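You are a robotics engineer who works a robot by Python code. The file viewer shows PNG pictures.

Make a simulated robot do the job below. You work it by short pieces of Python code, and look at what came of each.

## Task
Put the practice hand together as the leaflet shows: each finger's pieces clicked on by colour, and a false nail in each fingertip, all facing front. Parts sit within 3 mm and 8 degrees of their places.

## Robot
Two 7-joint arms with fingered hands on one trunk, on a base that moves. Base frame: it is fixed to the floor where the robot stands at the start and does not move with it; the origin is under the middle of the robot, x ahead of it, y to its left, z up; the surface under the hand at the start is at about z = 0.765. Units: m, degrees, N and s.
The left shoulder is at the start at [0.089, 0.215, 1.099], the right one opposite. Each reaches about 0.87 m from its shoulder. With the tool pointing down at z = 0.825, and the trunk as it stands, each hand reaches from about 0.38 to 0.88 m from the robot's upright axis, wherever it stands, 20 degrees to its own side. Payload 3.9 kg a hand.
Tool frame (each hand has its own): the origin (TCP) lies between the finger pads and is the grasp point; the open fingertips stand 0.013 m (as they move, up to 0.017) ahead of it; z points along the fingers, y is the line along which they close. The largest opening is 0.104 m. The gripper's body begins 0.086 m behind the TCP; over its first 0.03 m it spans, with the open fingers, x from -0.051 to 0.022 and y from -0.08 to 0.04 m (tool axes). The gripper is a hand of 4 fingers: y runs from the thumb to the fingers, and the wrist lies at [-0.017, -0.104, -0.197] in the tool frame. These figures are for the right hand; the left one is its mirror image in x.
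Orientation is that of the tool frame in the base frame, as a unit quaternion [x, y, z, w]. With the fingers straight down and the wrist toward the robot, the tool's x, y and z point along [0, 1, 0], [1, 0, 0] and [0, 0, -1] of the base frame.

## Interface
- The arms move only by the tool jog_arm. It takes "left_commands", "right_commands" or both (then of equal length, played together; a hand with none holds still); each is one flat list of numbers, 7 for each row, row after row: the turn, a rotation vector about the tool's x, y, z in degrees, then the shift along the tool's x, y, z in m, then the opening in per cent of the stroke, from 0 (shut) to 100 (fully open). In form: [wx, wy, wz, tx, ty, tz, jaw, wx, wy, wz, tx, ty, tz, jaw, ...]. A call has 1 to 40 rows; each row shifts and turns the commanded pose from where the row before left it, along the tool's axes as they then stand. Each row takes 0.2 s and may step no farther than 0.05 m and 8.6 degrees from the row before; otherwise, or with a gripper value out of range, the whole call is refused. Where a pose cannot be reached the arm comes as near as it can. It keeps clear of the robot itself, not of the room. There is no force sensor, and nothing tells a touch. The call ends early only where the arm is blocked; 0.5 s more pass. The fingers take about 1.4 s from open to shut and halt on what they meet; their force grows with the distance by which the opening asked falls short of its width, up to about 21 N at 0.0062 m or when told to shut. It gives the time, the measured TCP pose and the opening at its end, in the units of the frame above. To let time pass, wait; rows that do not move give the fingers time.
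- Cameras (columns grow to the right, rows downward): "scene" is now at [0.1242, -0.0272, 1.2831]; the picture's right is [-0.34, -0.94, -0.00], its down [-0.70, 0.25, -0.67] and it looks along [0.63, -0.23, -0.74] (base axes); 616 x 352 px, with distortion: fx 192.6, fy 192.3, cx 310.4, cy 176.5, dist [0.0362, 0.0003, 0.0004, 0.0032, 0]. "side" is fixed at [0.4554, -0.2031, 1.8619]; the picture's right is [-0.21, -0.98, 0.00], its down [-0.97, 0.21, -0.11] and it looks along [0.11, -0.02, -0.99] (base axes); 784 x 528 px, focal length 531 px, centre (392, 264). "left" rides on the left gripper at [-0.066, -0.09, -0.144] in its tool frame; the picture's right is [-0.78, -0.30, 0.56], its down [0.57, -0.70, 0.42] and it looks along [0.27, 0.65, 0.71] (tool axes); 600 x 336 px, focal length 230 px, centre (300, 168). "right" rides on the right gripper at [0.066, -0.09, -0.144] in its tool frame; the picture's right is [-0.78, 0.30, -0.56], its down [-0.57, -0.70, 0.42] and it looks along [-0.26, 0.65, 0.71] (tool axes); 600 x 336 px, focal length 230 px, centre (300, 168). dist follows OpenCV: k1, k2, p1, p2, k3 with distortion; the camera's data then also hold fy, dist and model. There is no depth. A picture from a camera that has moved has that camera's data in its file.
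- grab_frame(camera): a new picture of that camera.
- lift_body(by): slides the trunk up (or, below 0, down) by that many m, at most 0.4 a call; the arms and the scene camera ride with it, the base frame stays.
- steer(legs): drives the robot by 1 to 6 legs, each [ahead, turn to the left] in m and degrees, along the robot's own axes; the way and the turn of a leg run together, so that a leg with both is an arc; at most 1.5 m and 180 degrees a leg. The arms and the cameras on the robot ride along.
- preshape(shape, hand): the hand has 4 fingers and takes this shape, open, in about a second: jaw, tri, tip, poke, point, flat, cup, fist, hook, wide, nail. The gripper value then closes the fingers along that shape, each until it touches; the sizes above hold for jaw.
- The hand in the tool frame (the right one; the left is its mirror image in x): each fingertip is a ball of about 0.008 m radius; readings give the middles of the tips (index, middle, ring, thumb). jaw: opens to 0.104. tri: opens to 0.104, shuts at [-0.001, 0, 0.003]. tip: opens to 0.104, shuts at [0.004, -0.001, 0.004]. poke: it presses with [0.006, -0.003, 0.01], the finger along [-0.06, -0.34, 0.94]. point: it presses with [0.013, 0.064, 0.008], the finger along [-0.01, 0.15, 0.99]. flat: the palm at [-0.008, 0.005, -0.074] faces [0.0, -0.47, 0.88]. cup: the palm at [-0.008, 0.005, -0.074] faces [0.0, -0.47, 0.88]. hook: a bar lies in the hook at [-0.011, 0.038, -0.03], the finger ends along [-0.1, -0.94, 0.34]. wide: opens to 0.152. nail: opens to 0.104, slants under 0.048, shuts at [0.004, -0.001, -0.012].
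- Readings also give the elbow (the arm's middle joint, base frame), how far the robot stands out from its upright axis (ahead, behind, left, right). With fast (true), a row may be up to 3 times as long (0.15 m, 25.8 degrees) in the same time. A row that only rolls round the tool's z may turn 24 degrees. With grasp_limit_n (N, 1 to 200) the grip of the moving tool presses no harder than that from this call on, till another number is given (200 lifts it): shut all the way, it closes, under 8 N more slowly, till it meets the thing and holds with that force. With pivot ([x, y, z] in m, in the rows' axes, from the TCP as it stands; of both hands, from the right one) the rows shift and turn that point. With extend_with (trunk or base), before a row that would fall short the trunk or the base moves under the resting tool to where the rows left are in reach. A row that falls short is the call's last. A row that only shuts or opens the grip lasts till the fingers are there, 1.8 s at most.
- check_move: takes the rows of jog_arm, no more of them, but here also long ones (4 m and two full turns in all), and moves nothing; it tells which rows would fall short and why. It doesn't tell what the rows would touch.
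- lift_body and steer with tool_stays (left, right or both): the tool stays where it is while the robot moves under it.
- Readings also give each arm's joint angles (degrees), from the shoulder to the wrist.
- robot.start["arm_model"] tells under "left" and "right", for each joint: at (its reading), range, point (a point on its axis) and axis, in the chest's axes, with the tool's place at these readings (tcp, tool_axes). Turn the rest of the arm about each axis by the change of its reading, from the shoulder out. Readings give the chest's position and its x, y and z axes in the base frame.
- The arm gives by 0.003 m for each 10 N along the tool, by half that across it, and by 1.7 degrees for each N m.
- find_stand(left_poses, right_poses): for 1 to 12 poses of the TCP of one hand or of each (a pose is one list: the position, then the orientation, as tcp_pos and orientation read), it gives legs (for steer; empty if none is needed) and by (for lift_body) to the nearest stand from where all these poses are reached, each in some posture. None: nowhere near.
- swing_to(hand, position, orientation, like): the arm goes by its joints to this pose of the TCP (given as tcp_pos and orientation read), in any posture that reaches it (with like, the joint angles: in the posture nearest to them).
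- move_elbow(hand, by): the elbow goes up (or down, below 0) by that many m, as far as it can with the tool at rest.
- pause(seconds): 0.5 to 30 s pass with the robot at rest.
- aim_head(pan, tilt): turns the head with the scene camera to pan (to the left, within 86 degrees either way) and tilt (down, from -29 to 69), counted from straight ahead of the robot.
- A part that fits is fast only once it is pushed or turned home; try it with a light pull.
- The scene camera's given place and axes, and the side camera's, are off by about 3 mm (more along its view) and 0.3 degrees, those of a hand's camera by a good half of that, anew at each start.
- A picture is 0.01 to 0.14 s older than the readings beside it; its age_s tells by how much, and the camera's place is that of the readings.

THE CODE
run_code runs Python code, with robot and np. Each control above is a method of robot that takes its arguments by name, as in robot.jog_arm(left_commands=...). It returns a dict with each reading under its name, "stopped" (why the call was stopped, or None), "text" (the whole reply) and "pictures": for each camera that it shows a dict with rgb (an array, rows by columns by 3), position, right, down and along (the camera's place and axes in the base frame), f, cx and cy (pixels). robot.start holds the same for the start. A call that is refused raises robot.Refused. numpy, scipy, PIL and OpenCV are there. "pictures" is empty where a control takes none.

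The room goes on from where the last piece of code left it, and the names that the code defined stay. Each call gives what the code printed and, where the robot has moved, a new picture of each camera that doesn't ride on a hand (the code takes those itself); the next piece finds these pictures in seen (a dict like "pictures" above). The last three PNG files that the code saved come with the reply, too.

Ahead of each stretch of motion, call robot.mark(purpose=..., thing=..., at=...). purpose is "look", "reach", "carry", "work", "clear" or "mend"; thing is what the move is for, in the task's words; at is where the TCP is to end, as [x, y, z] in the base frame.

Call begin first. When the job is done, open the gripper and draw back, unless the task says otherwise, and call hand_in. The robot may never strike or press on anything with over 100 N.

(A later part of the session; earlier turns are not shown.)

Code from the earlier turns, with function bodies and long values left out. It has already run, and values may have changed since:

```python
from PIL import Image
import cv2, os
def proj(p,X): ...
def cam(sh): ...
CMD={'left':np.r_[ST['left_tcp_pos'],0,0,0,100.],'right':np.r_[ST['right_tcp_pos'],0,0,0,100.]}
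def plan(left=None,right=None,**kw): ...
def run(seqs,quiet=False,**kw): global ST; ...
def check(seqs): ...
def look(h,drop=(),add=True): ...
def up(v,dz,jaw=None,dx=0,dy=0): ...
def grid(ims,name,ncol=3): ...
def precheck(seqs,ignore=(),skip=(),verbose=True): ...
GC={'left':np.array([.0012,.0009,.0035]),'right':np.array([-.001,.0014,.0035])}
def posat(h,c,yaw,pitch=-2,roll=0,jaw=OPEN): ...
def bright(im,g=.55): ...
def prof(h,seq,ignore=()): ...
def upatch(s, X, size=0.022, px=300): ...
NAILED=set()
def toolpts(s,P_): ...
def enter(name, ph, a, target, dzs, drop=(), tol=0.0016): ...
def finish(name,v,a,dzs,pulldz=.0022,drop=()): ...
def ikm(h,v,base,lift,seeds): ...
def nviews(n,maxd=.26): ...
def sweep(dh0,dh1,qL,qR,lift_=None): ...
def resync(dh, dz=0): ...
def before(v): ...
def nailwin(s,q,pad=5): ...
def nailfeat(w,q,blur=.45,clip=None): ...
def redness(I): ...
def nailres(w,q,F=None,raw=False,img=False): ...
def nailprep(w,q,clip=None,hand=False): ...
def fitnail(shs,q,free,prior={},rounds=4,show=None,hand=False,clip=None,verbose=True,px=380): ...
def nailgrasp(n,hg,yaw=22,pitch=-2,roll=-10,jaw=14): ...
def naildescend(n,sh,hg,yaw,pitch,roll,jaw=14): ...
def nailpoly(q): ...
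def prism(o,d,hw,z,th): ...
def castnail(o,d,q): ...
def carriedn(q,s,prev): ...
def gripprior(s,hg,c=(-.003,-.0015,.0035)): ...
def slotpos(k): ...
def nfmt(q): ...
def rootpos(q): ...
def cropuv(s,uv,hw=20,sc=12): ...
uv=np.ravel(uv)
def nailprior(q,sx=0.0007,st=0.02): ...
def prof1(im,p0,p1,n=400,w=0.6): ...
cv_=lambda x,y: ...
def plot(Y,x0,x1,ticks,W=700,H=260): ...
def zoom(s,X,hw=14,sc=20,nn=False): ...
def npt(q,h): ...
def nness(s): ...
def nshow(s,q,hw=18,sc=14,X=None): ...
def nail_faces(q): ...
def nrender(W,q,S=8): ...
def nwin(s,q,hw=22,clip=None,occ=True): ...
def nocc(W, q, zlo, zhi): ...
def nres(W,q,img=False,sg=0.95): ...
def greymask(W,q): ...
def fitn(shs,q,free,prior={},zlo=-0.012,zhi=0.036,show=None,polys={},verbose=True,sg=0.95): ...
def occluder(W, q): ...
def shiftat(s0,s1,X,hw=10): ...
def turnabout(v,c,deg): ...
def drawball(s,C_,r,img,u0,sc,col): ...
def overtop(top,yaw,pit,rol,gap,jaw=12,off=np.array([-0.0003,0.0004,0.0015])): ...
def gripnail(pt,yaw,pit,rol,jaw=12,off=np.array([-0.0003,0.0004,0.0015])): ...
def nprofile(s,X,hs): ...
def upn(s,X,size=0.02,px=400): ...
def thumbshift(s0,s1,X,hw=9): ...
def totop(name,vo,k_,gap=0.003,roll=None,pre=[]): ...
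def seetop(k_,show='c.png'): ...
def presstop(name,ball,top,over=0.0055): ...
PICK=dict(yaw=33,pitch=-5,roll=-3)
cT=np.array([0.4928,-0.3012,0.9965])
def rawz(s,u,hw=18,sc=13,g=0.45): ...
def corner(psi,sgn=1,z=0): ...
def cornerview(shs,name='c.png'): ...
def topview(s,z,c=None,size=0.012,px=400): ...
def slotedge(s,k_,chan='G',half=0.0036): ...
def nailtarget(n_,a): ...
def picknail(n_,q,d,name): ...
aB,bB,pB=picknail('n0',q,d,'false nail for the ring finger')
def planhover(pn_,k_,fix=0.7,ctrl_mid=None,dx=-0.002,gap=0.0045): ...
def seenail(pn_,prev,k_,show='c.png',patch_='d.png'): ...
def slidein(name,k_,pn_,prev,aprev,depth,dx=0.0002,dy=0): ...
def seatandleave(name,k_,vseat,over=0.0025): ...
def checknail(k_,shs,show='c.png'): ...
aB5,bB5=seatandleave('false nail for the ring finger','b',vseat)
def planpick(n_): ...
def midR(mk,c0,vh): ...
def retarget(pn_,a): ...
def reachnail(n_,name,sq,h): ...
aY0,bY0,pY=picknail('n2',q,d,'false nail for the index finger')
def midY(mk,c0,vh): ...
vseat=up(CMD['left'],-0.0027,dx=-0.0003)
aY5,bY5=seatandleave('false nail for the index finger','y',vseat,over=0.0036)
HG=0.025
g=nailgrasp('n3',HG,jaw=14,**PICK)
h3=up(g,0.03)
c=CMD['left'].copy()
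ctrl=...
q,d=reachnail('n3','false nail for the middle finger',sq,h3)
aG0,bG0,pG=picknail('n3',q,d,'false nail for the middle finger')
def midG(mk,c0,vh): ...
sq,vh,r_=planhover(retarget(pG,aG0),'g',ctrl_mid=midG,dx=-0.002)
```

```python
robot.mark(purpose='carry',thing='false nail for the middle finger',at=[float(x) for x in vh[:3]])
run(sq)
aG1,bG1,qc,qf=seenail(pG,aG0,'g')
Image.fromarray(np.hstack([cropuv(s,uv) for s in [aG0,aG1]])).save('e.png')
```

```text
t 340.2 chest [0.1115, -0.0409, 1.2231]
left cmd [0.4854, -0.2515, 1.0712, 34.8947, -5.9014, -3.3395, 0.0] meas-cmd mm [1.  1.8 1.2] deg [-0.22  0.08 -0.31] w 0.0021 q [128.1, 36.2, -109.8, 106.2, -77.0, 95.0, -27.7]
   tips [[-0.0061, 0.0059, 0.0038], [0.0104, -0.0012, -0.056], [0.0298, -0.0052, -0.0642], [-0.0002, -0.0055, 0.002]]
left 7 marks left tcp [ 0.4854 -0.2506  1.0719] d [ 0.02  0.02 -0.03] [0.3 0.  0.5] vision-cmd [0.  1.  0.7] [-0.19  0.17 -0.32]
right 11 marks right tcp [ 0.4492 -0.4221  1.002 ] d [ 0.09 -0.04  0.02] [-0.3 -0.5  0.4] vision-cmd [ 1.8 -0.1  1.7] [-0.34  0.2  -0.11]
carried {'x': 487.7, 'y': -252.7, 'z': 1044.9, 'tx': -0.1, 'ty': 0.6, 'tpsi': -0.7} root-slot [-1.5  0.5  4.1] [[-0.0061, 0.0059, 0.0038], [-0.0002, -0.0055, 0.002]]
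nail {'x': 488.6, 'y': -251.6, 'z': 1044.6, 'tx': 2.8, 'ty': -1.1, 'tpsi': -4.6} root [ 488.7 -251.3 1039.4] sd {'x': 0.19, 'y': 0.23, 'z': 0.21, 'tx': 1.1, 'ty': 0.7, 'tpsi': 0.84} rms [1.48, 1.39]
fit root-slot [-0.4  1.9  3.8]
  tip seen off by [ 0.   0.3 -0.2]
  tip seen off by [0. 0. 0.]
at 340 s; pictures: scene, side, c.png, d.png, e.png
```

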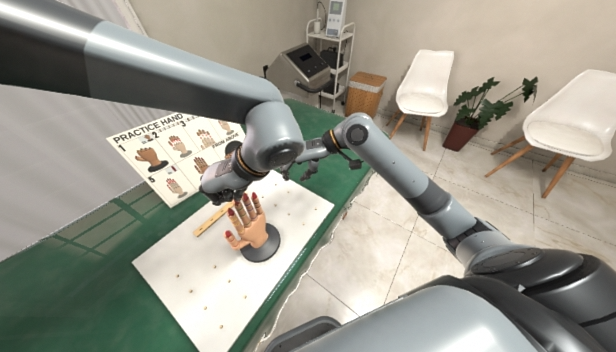

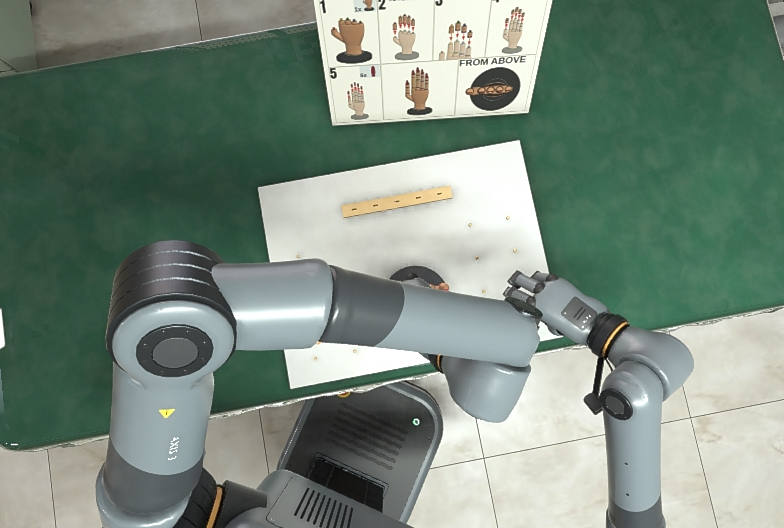

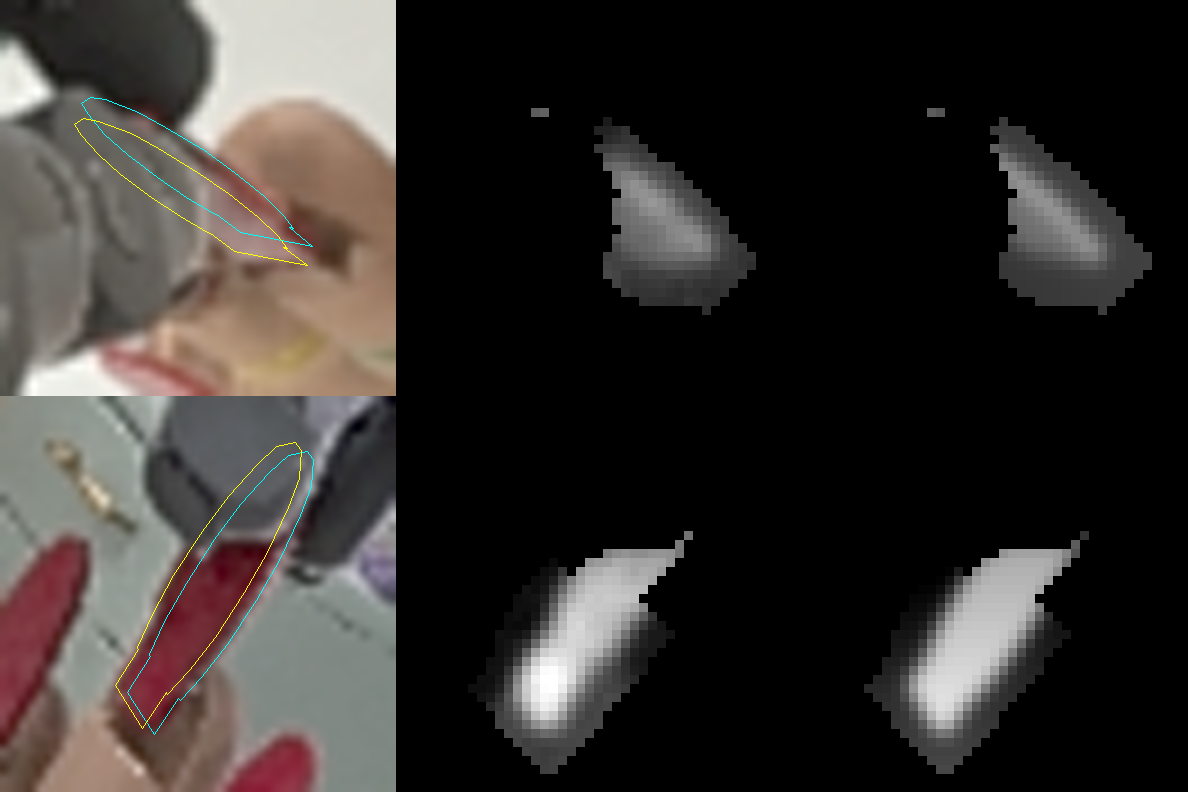

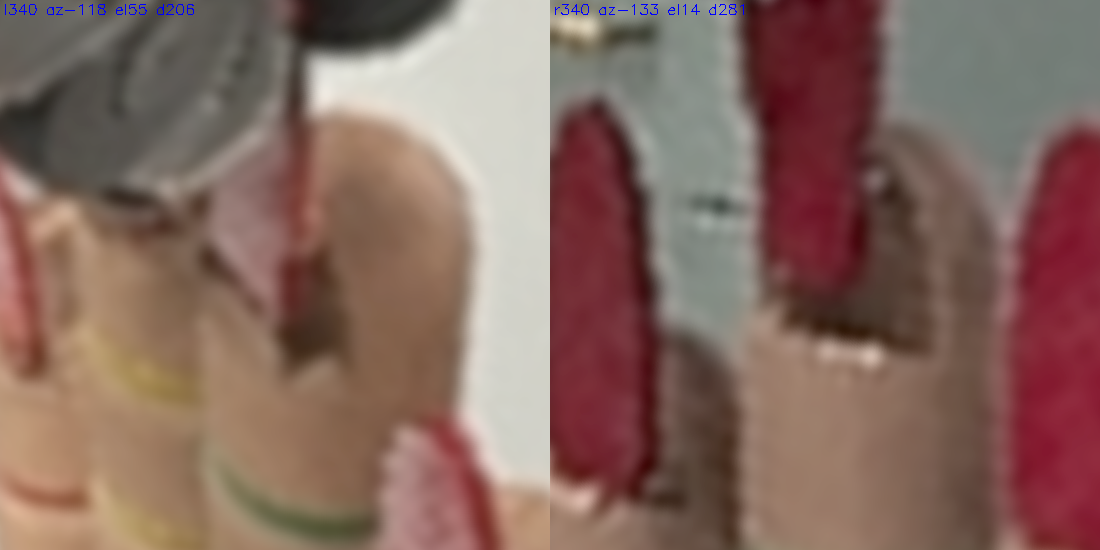

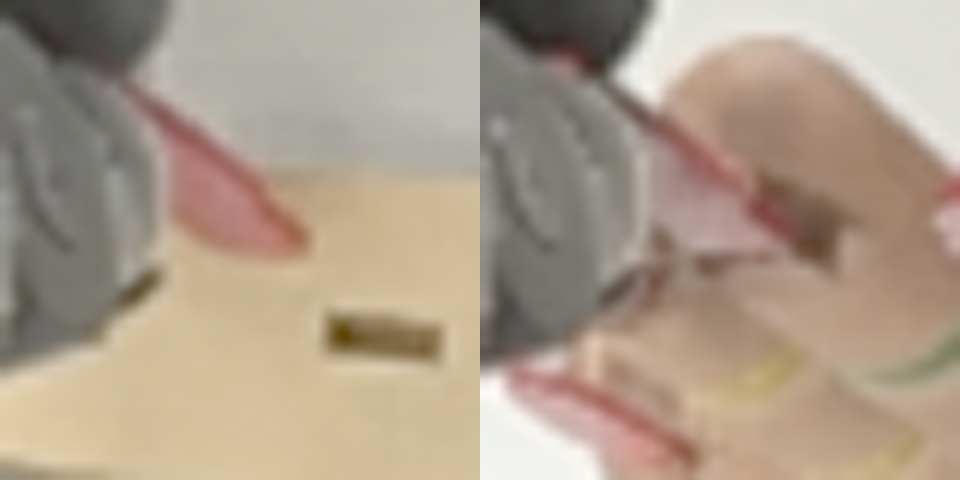

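```python
v=up(CMD['left'],-0.0018,dx=0.0011,dy=-0.0004)
robot.mark(purpose='carry',thing='false nail for the middle finger',at=[float(x) for x in v[:3]])
run({'left':[v]},quiet=True)
aG2_,bG2_,qc,qf=seenail(pG,aG0,'g')
```

```text
left 7 marks left tcp [ 0.4867 -0.2516  1.0703] d [0.07 0.01 0.03] [0.1 0.2 1.2] vision-cmd [0.2 0.4 0.9] [-0.15  0.18 -0.31]
right 11 marks right tcp [ 0.4493 -0.4219  1.002 ] d [ 0.09 -0.01 -0.  ] [-0.3 -0.7  0.4] vision-cmd [1.9 0.1 1.7] [-0.34  0.18 -0.12]
carried {'x': 489.0, 'y': -253.7, 'z': 1043.4, 'tx': -0.1, 'ty': 0.6, 'tpsi': -0.7} root-slot [-0.2 -0.5  2.5] [[-0.0061, 0.0059, 0.0038], [0.0, -0.0073, 0.0018]]
nail {'x': 489.8, 'y': -252.6, 'z': 1043.9, 'tx': 2.4, 'ty': 0.1, 'tpsi': -1.7} root [ 489.7 -252.4 1038.7] sd {'x': 0.22, 'y': 0.25, 'z': 0.21, 'tx': 1.18, 'ty': 0.87, 'tpsi': 1.13} rms [1.29, 1.25]
fit root-slot [0.6 0.8 3.1]
  tip seen off by [ 0.1  0.2 -0.4]
  tip seen off by [0.  0.1 0. ]
at 341 s; pictures: scene, side, c.png, d.png
```

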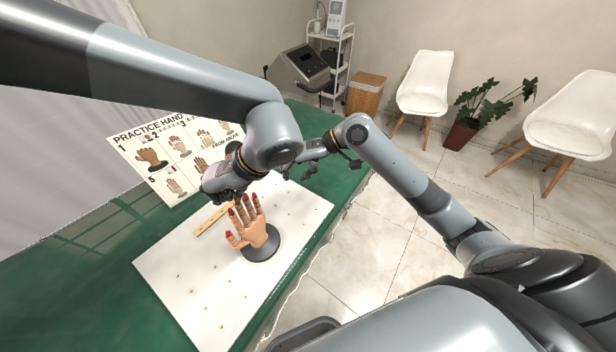

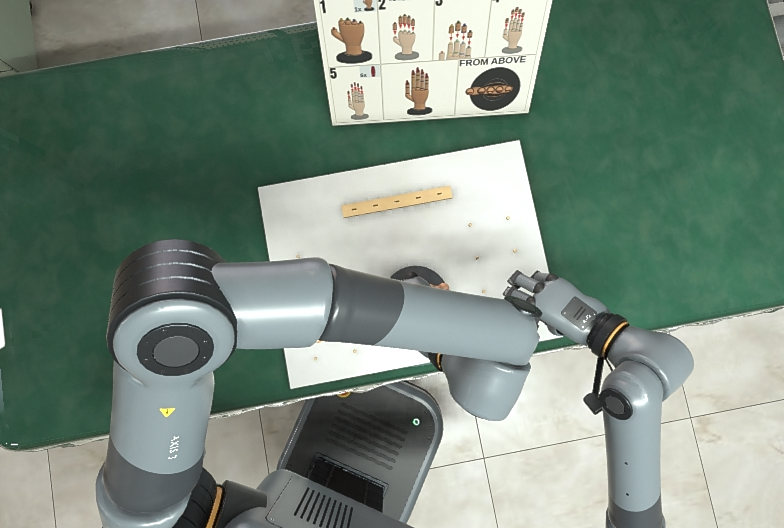

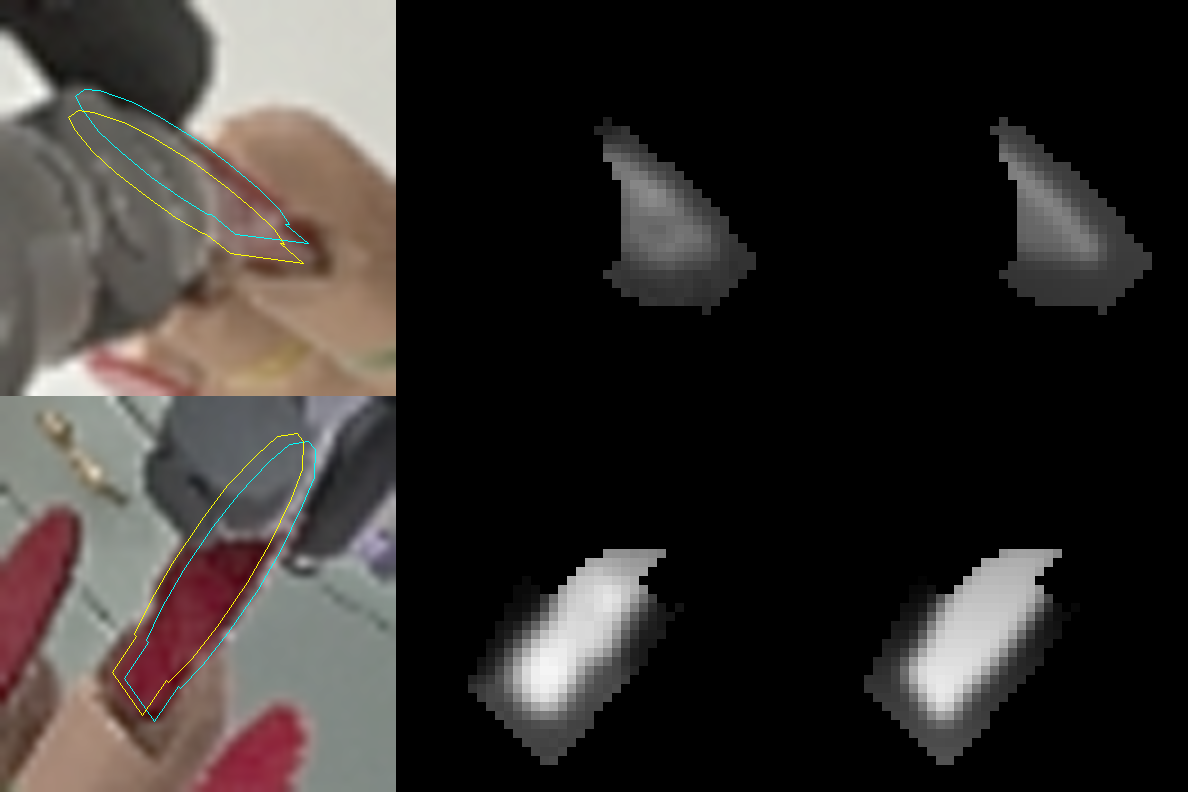

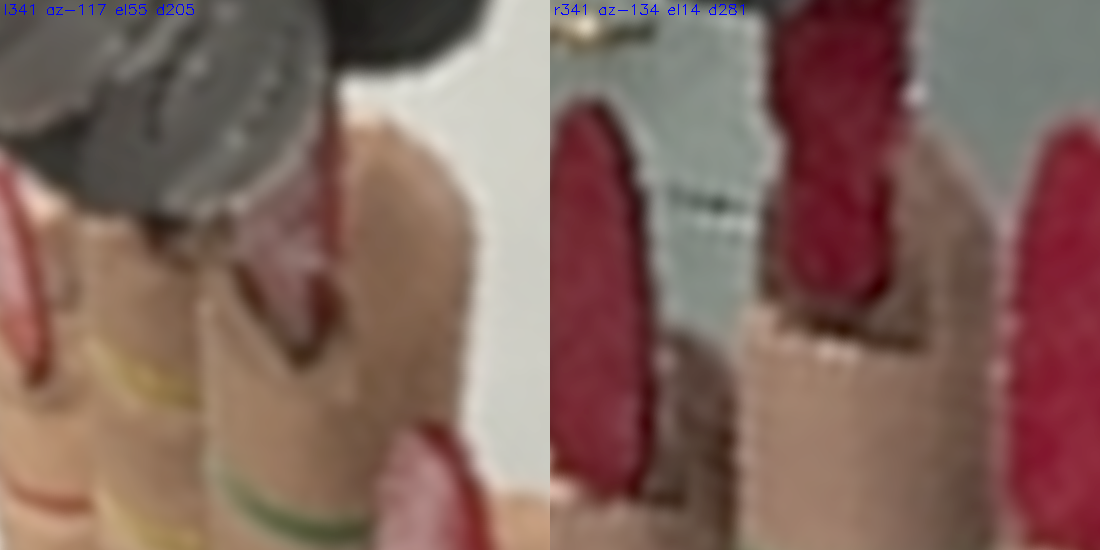

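```python
aG4,bG4=slidein('false nail for the middle finger','g',pG,aG0,aG2_,0.0052,dx=0.0001,dy=0.0002)
```

```text
left 7 marks left tcp [ 0.4865 -0.2511  1.0635] d [-0.01  0.01 -0.05] [ 0.4 -0.2 -0.2] vision-cmd [-0.1  0.6  1.8] [-0.27  0.17 -0.34]
right 11 marks right tcp [ 0.4492 -0.4219  1.0021] d [ 0.09  0.   -0.02] [-0.3 -0.8  0.3] vision-cmd [1.8 0.1 1.8] [-0.36  0.16 -0.12]
cmd -7.7 hand moved [-0.2  0.5 -6.8] root-slot [-0.4 -0.1 -4.3] [[-0.0061, 0.0059, 0.0038], [0.0, -0.0073, 0.0018]]
at 342 s; pictures: scene, side, d.png
```

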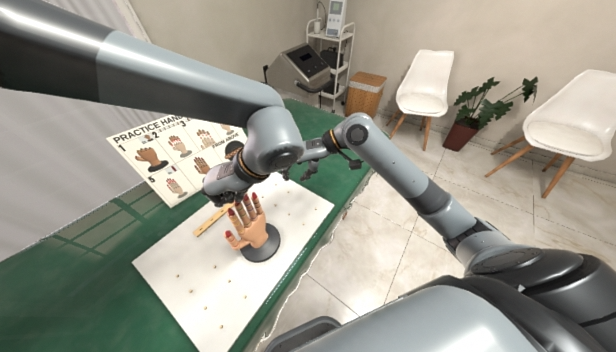

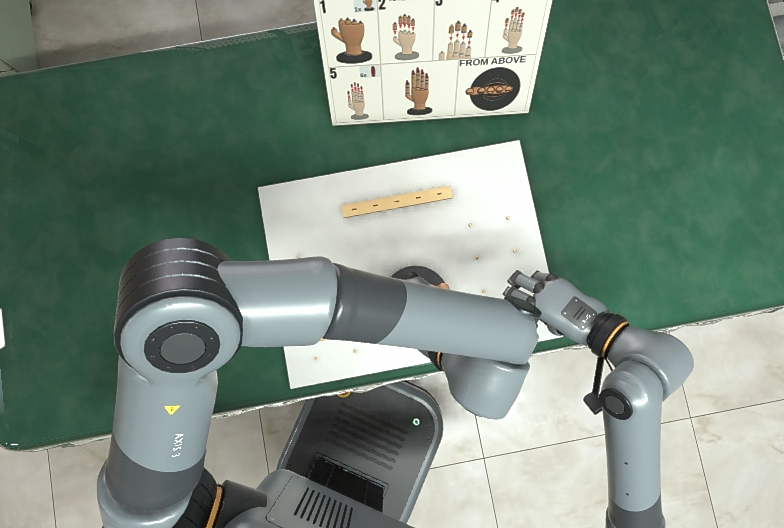

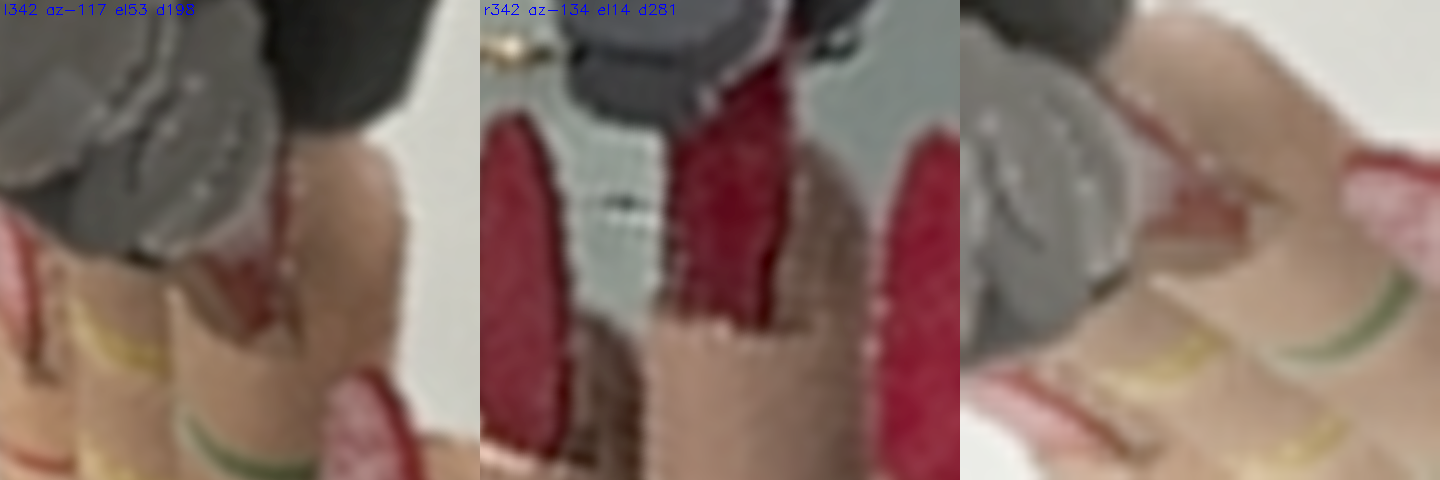

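```python
vseat=up(CMD['left'],-0.004,dx=0.0002)
aG5,bG5=seatandleave('false nail for the middle finger','g',vseat,over=0.0036)
qG_=checknail('g',[aG5,bG5])
Image.fromarray(cv2.resize(np.array(bright(np.array(bG5['p']['rgb']),0.7)),(1200,672),interpolation=cv2.INTER_CUBIC)).save('b.png')
```

```text
left 7 marks left tcp [ 0.4863 -0.2519  1.0583] d [ 0.09  0.07 -0.03] [ 0.5 -0.4  0.5] vision-cmd [-0.5 -0.1  4.3] [-0.3   0.06 -0.25]
right 11 marks right tcp [ 0.449  -0.4217  1.0021] d [ 0.09 -0.01  0.  ] [-0.3 -0.6  0.5] vision-cmd [1.6 0.3 1.8] [-0.36  0.15 -0.11]
pressed: vision-cmd z 4.3
left 7 marks left tcp [ 0.4867 -0.2506  1.0802] d [-0.   -0.04  0.06] [-0.6  0.5  0.1] vision-cmd [-0.1  1.1  2.6] [-0.23  0.27 -0.31]
right 11 marks right tcp [ 0.4496 -0.4216  1.0023] d [ 0.06 -0.03 -0.02] [-0.3 -0.9  0.6] vision-cmd [2.2 0.4 2. ] [-0.38  0.19 -0.11]
nail {'x': 489.6, 'y': -252.7, 'z': 1033.7, 'tx': 1.9, 'ty': -2.2, 'tpsi': 1.8} sd {'x': 0.14, 'y': 0.17, 'z': 0.09, 'tx': 0.46, 'ty': 0.32, 'tpsi': 0.6} sg [15.4, 9.9]
g origin - slot [ 0.4  0.5 -2. ]
at 345 s; pictures: scene, side, c.png, b.png
```

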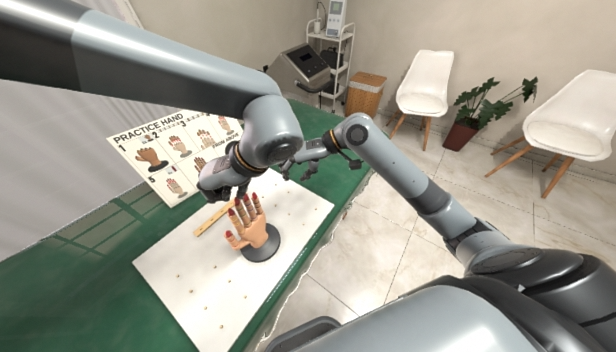

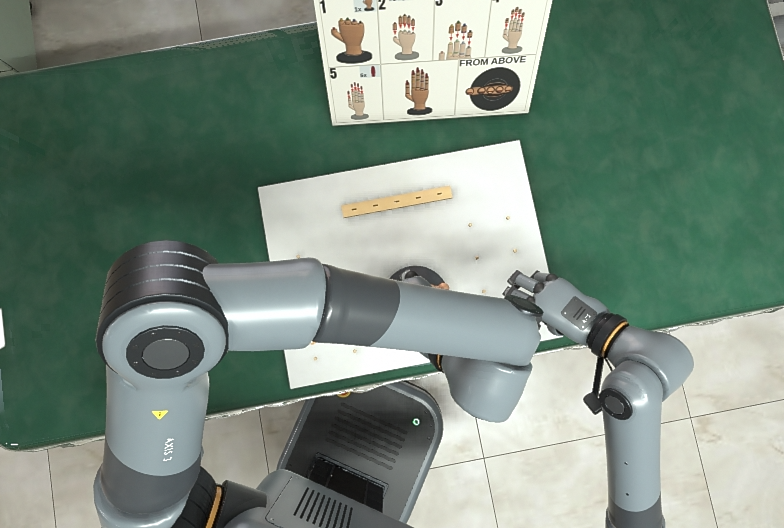

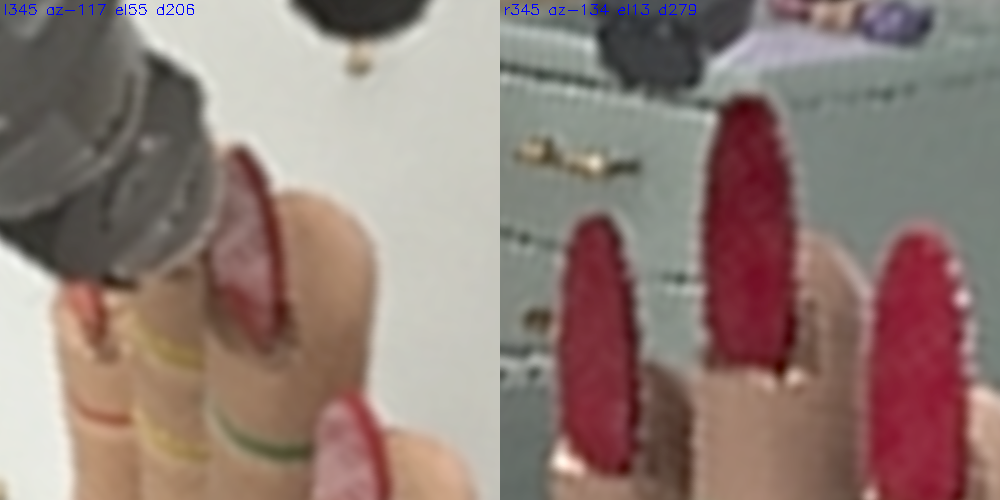

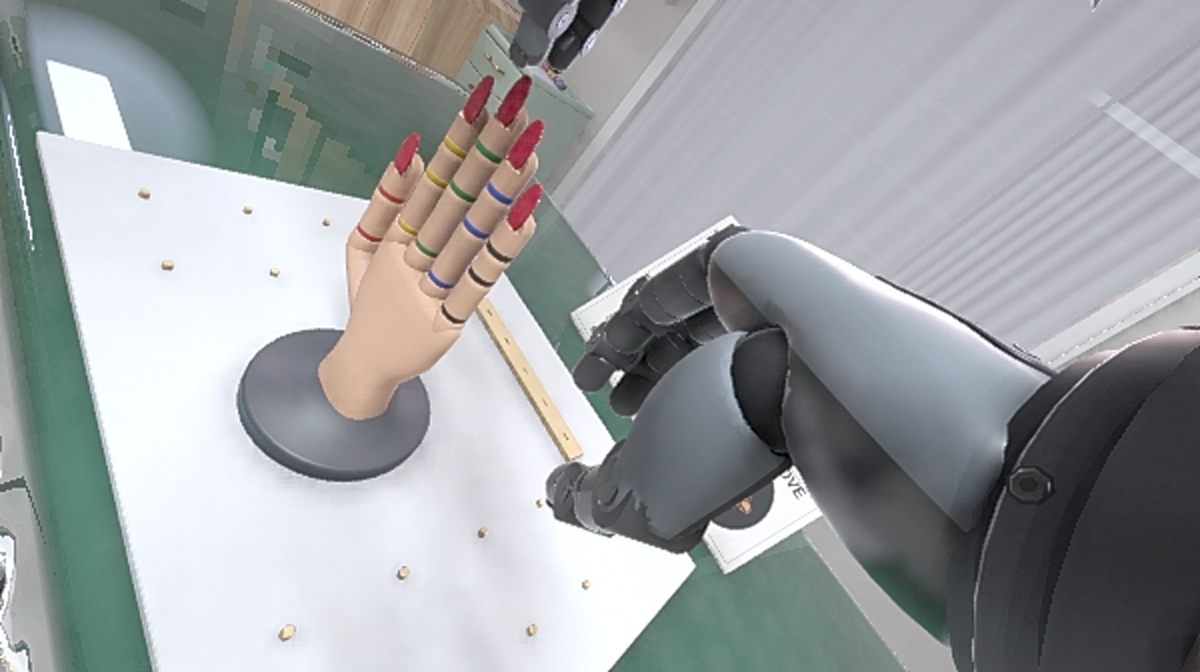

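```python
X=slotpos('k')+[0.002,0,0.003]
grid([upatch(s,X,size=0.014,px=400) for s in [aB5,aG1,aG5,bG5]]+[upatch(s,slotpos('b')+[0.002,0,0.003],size=0.014,px=400) for s in [aB5,aG1,aG5,bG5]],'c.png',4)
cL=CMD['left'].copy(); cR=CMD['right'].copy()
vL=np.array([0.47,-0.085,1.04,-35,-8,0,30])
sqL=plan(left=[up(cL,0.035),np.array([0.485,-0.20,1.14,20,-6,-2,20]),np.array([0.475,-0.11,1.10,-20,-8,0,30]),vL])['left']
gR=posat('right',cT,-12,pitch=-3,roll=0,jaw=30); hR=up(gR,0.055)
sqR=plan(right=[np.array([0.45,-0.415,1.04,28,-16,0,30]),np.array([0.48,-0.355,1.072,3,-7,0,30]),up(hR,0.010,dy=-0.004),hR])['right']
prof('left',sqL); prof('right',list(sqR)+[up(gR,0.04),up(gR,0.03),up(gR,0.02),up(gR,0.01),gR,up(gR,0,jaw=12),up(turnabout(gR,cT[:2],8),0,jaw=12),up(turnabout(gR,cT[:2],16),0,jaw=12),turnabout(gR,cT[:2],12)],ignore=('k',))
for delay in [3,5]:
    R_=[cR]*delay+list(sqR); n=max(len(sqL),len(R_)); L_=list(sqL)+[sqL[-1]]*(n-len(sqL)); R_=R_+[R_[-1]]*(n-len(R_))
    sq={'left':L_,'right':R_}; print(delay,n); precheck(sq)
precheck({'left':L_+[L_[-1]]*4,'right':R_+[up(gR,0.035),up(gR,0.015),gR,turnabout(gR,cT[:2],8)]})
print(check(sq))
```

```text
9:th2 17:th2 35:th2 57:th2 72:th2 81:i3 84:i3 82:i3 72:i3 62:i3 45:i2 34:i1 32:i1 | joint margin 3
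79:i2 78:i2 73:i2 66:i2 58:i3 48:i3 38:i3 29:th2 18:th2 14:th2 10:th2 9:th2 9:th2 7:th2 7:th2 -2:th2 -2:th2 -2:th2 1:th2 | joint margin 5
3 13
rows 39 clear {'left': (np.float64(0.0093), 'th2', 0), 'right': (np.float64(0.014), 'th2', 38)} arms (np.float64(-0.002), 'wrist', 38) ikerr {'left': np.float64(0.0886), 'right': np.float64(0.0002)} {'left': [167.0, 29.0, -144.0, 141.0, -96.0, 31.0, -57.0], 'right': [40.0, 31.0, -46.0, 135.0, 27.0, -100.0, 52.0]}
5 15
rows 45 clear {'left': (np.float64(0.0093), 'th2', 0), 'right': (np.float64(0.014), 'th2', 44)} arms (np.float64(-0.002), 'wrist', 43) ikerr {'left': np.float64(0.0886), 'right': np.float64(0.0002)} {'left': [167.0, 29.0, -144.0, 141.0, -96.0, 31.0, -57.0], 'right': [40.0, 31.0, -46.0, 135.0, 27.0, -100.0, 52.0]}
rows 57 clear {'left': (np.float64(0.0093), 'th2', 0), 'right': (np.float64(0.007), 'th2', 51)} arms (np.float64(-0.002), 'wrist', 43) ikerr {'left': np.float64(0.0886), 'right': np.float64(0.0002)} {'left': [167.0, 29.0, -144.0, 141.0, -96.0, 31.0, -57.0], 'right': [33.0, 36.0, -49.0, 134.0, 25.0, -87.0, 45.0]}
['left hand would fall short: row 8, 9, 10, 11, 12, 13 (row 8: joint 4 at its end (1 is at the shoulder); short by 0.008 m and 3.0 degrees; the last pose is in reach with the trunk moved by -0.2 m; with extend_with the robot looks for a place from which the rows are in reach)']
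None
at 345 s; pictures: scene, side, c.png
```

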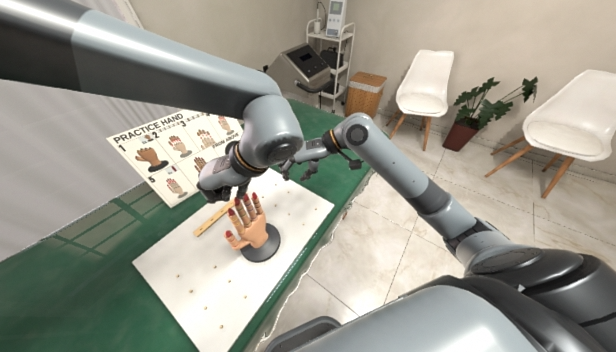

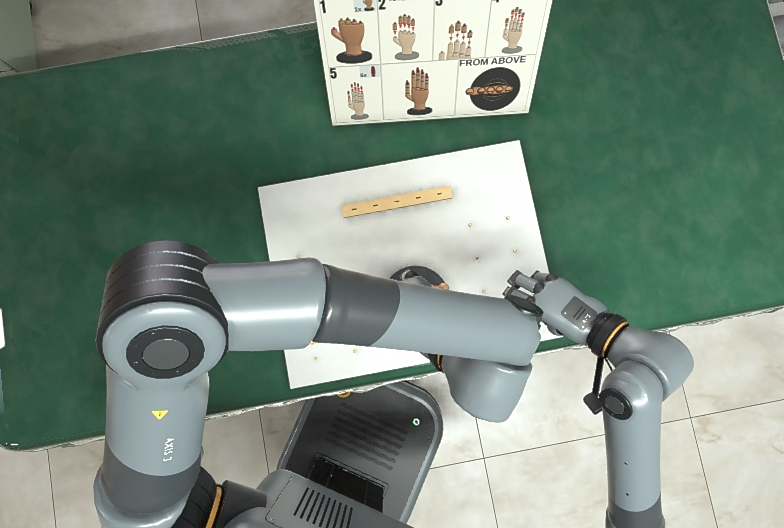

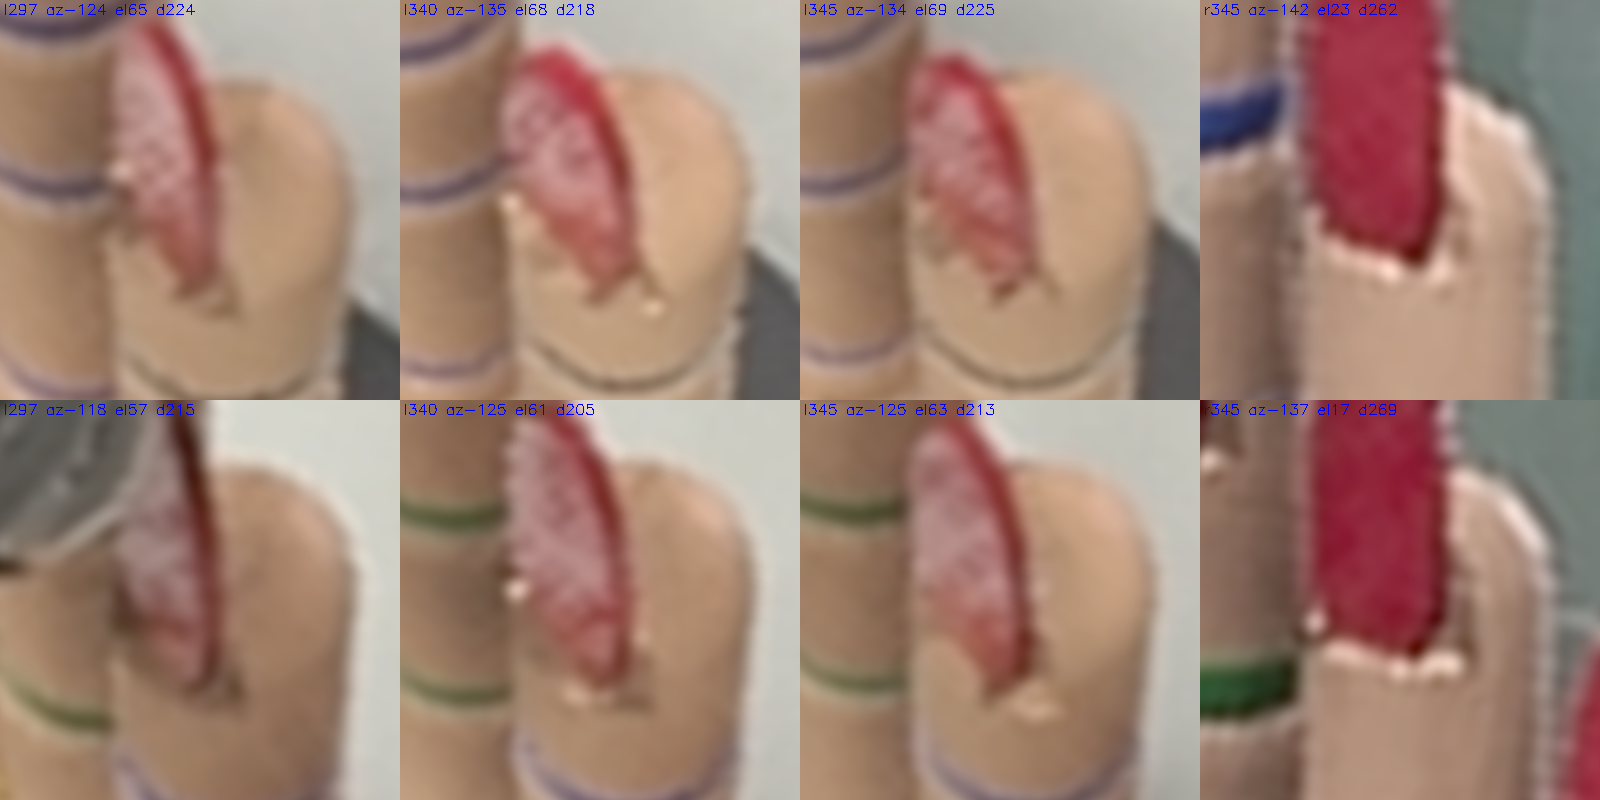

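```python
vL=np.array([0.66,-0.02,1.06,15,-5,-2,30])
sqL=plan(left=[up(cL,0.035),np.array([0.52,-0.215,1.14,32,-6,-3,18]),np.array([0.61,-0.10,1.12,22,-5,-2,26]),vL])['left']
prof('left',sqL)
for delay in [3,5]:
    R_=[cR]*delay+list(sqR); n=max(len(sqL),len(R_)); L_=list(sqL)+[sqL[-1]]*(n-len(sqL)); R_=R_+[R_[-1]]*(n-len(R_))
    sq={'left':L_,'right':R_}; print(delay,n); precheck(sq)
precheck({'left':L_+[L_[-1]]*4,'right':R_+[up(gR,0.035),up(gR,0.015),gR,turnabout(gR,cT[:2],8)]})
sv=set(NAILED)
for nl in ['rygbk','rygb','ryg']:
    NAILED.clear(); NAILED.update(nl); print(nl,end=' ')
    prof('right',list(sqR[-1:])+[up(gR,0.03),gR,up(gR,0,jaw=12),up(turnabout(gR,cT[:2],8),0,jaw=12),up(turnabout(gR,cT[:2],16),0,jaw=12),up(turnabout(gR,cT[:2],19),0,jaw=12),turnabout(gR,cT[:2],12),up(turnabout(gR,cT[:2],12),0.03)],ignore=('k',))
NAILED.clear(); NAILED.update(sv)
print(check(sq))
```

```text
9:th2 16:th2 34:th2 57:th2 83:th2 108:th2 135:th1 163:th1 182:cam 184:i2 184:i2 | joint margin 9
3 13
rows 39 clear {'left': (np.float64(0.0093), 'th2', 0), 'right': (np.float64(0.014), 'th2', 38)} arms (np.float64(0.109), 'cam', 0) ikerr {'left': np.float64(0.0002), 'right': np.float64(0.0002)} {'left': [133.0, 109.0, -132.0, 135.0, -120.0, 83.0, -80.0], 'right': [40.0, 31.0, -46.0, 135.0, 27.0, -100.0, 52.0]}
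5 15
rows 45 clear {'left': (np.float64(0.0093), 'th2', 0), 'right': (np.float64(0.014), 'th2', 44)} arms (np.float64(0.109), 'cam', 0) ikerr {'left': np.float64(0.0002), 'right': np.float64(0.0002)} {'left': [133.0, 109.0, -132.0, 135.0, -120.0, 83.0, -80.0], 'right': [40.0, 31.0, -46.0, 135.0, 27.0, -100.0, 52.0]}
rows 57 clear {'left': (np.float64(0.0093), 'th2', 0), 'right': (np.float64(0.007), 'th2', 51)} arms (np.float64(0.109), 'cam', 0) ikerr {'left': np.float64(0.0002), 'right': np.float64(0.0002)} {'left': [133.0, 109.0, -132.0, 135.0, -120.0, 83.0, -80.0], 'right': [33.0, 36.0, -49.0, 134.0, 25.0, -87.0, 45.0]}
rygbk 14:th2 9:th2 7:m3 -2:th2 -2:th2 -2:th2 -2:th2 1:th2 7:th2 | joint margin 5
rygb 14:th2 12:th2 7:m3 -2:th2 -2:th2 -2:th2 -2:th2 1:th2 7:th2 | joint margin 5
ryg 19:th2 12:th2 7:m3 -2:th2 -2:th2 -2:th2 -2:th2 1:th2 7:th2 | joint margin 5
['every row is in reach']
None
at 345 s; pictures: scene, side
```

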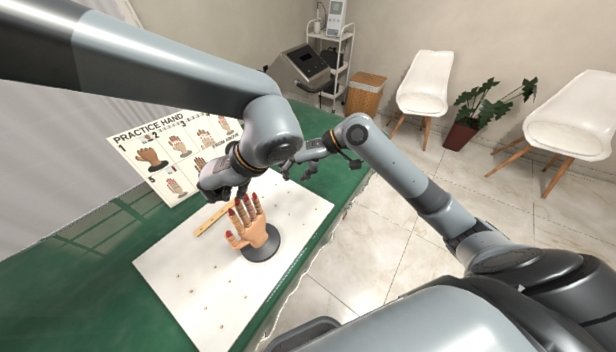

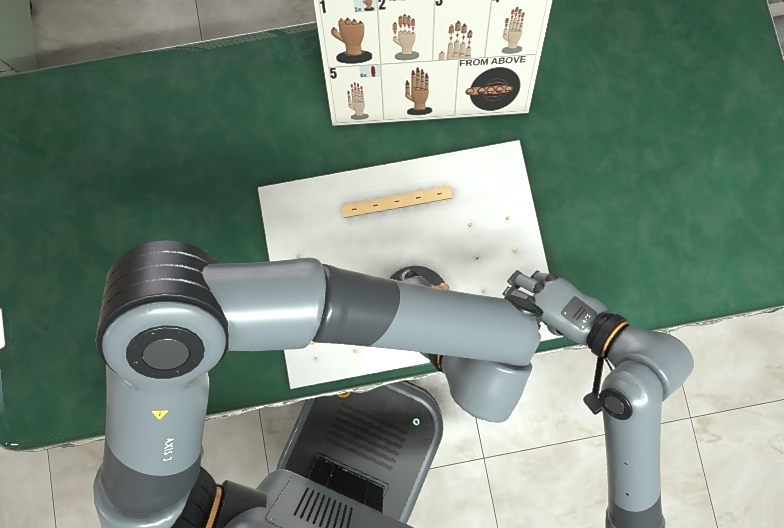

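```python
robot.mark(purpose='mend',thing='little fingertip (turn it back to face front)',at=[float(x) for x in gR[:3]])
run(sq)
bH=look('right',add=False)
print(bH['t'],CMD['right'][:3],bH['t']-CMD['right'][:3])
Image.fromarray(bH['p']['rgb']).resize((1200,672),Image.LANCZOS).save('a.png')
```

```text
t 348.3 chest [0.1117, -0.0406, 1.2228]
left cmd [0.66, -0.02, 1.06, 15.0, -5.0, -2.0, 30.0] meas-cmd mm [2.3 0.3 0.6] deg [-0.14  0.17 -0.21] w 0.0284 q [127.3, 109.8, -125.3, 134.7, -119.1, 83.2, -80.8]
   tips [[-0.0088, 0.0224, 0.0043], [0.0109, -0.0025, -0.0455], [0.0303, -0.0075, -0.0536], [-0.0006, -0.0241, 0.0026]]
right cmd [0.4922, -0.2995, 1.055, -12.0, -3.0, 0.0, 30.0] meas-cmd mm [ 2.  -0.6 -0.2] deg [-0.09 -0.01 -0.11] w 0.0317 q [40.8, 31.2, -46.0, 135.0, 27.2, -100.2, 52.5]
   tips [[0.0089, 0.0229, 0.0037], [-0.0118, 0.0238, 0.0047], [-0.0301, -0.007, -0.0539], [0.0002, -0.0231, 0.0024]]
right 8 marks right tcp [ 0.4936 -0.3002  1.0555] d [ 0.    0.03 -0.17] [ 0.2  0.  -0.7] vision-cmd [ 1.3 -0.6  0.5] [-0.3  -0.09 -0.06]
[ 0.4936 -0.3002  1.0555] [ 0.4922 -0.2995  1.055 ] [ 0.0013 -0.0006  0.0005]
at 348 s; pictures: scene, side, a.png
```

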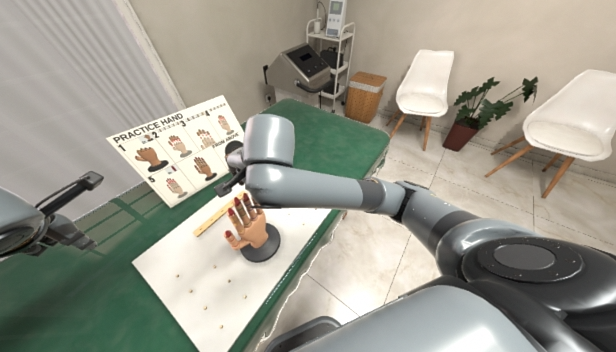

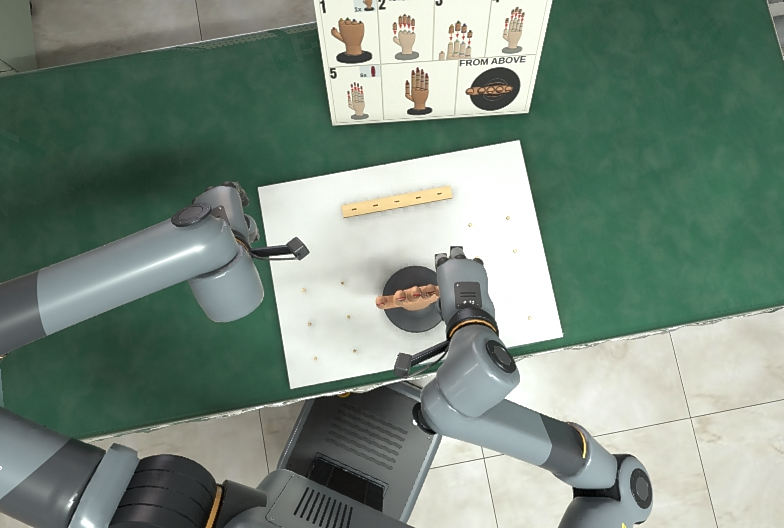

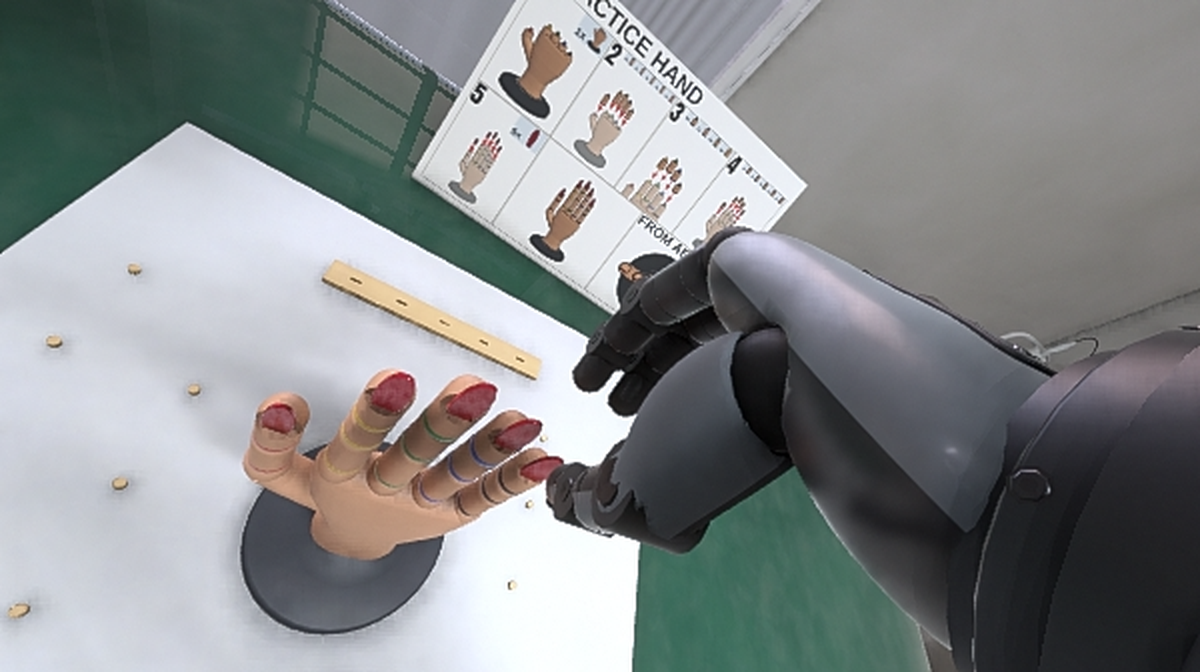

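```python
im=Image.fromarray(bH['p']['rgb']).crop((110,170,300,280)).resize((1330,770),Image.BICUBIC); im.save('a.png')
```

```text
at 348 s; pictures: a.png
```

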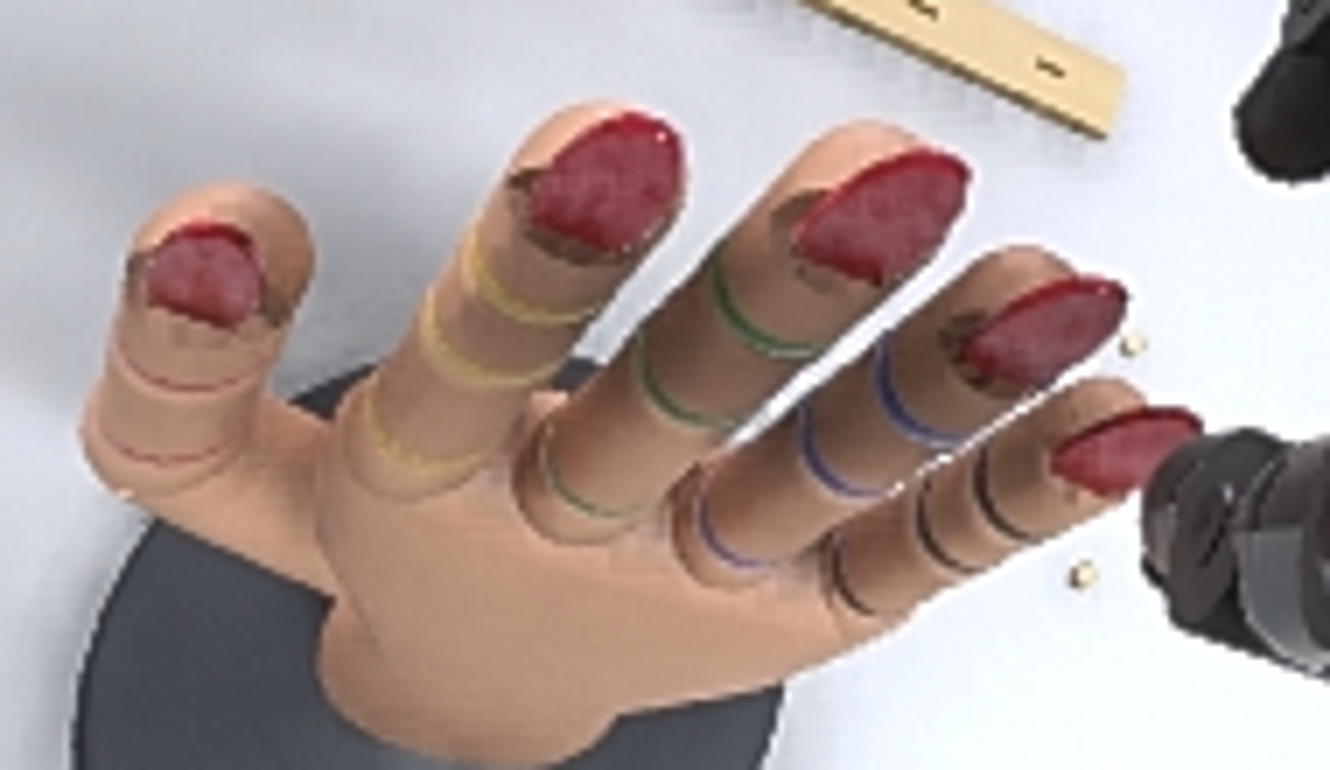

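```python
gR[:3]-=bH['t']-CMD['right'][:3]
sq=plan(right=[up(gR,0.035),gR],vmax=0.05)
print(len(sq['right']))
run(sq)
bK0=look('right',add=False)
print('err',np.round((cT-bK0['t']-bK0['R']@GC['right'])*1e3,1))
u=proj(cam(bK0),cT+[0,0,0.004])[0]; print(u)
Image.fromarray(bK0['p']['rgb']).resize((1200,672),Image.LANCZOS).save('a.png')
```

```text
4
t 349.3 chest [0.1119, -0.0405, 1.2228]
right cmd [0.4909, -0.2989, 0.9995, -12.0, -3.0, 0.0, 30.0] meas-cmd mm [ 2.4 -1.2 -1.3] deg [-0.25  0.01 -0.02] w 0.0317 q [34.6, 33.6, -51.5, 133.3, 20.1, -92.1, 52.3]
   tips [[0.0089, 0.0229, 0.0037], [-0.0118, 0.0238, 0.0047], [-0.0301, -0.007, -0.0539], [0.0002, -0.0231, 0.0024]]
right 5 marks right tcp [ 0.4925 -0.3012  0.999 ] d [ 0.   -0.01 -0.12] [-0.1  0.  -0.4] vision-cmd [ 1.5 -2.3 -0.5] [-0.35 -0.04 -0.  ]
err [-0.2  1.7  1. ]
[297.788  213.2135]
at 349 s; pictures: scene, side, a.png
```

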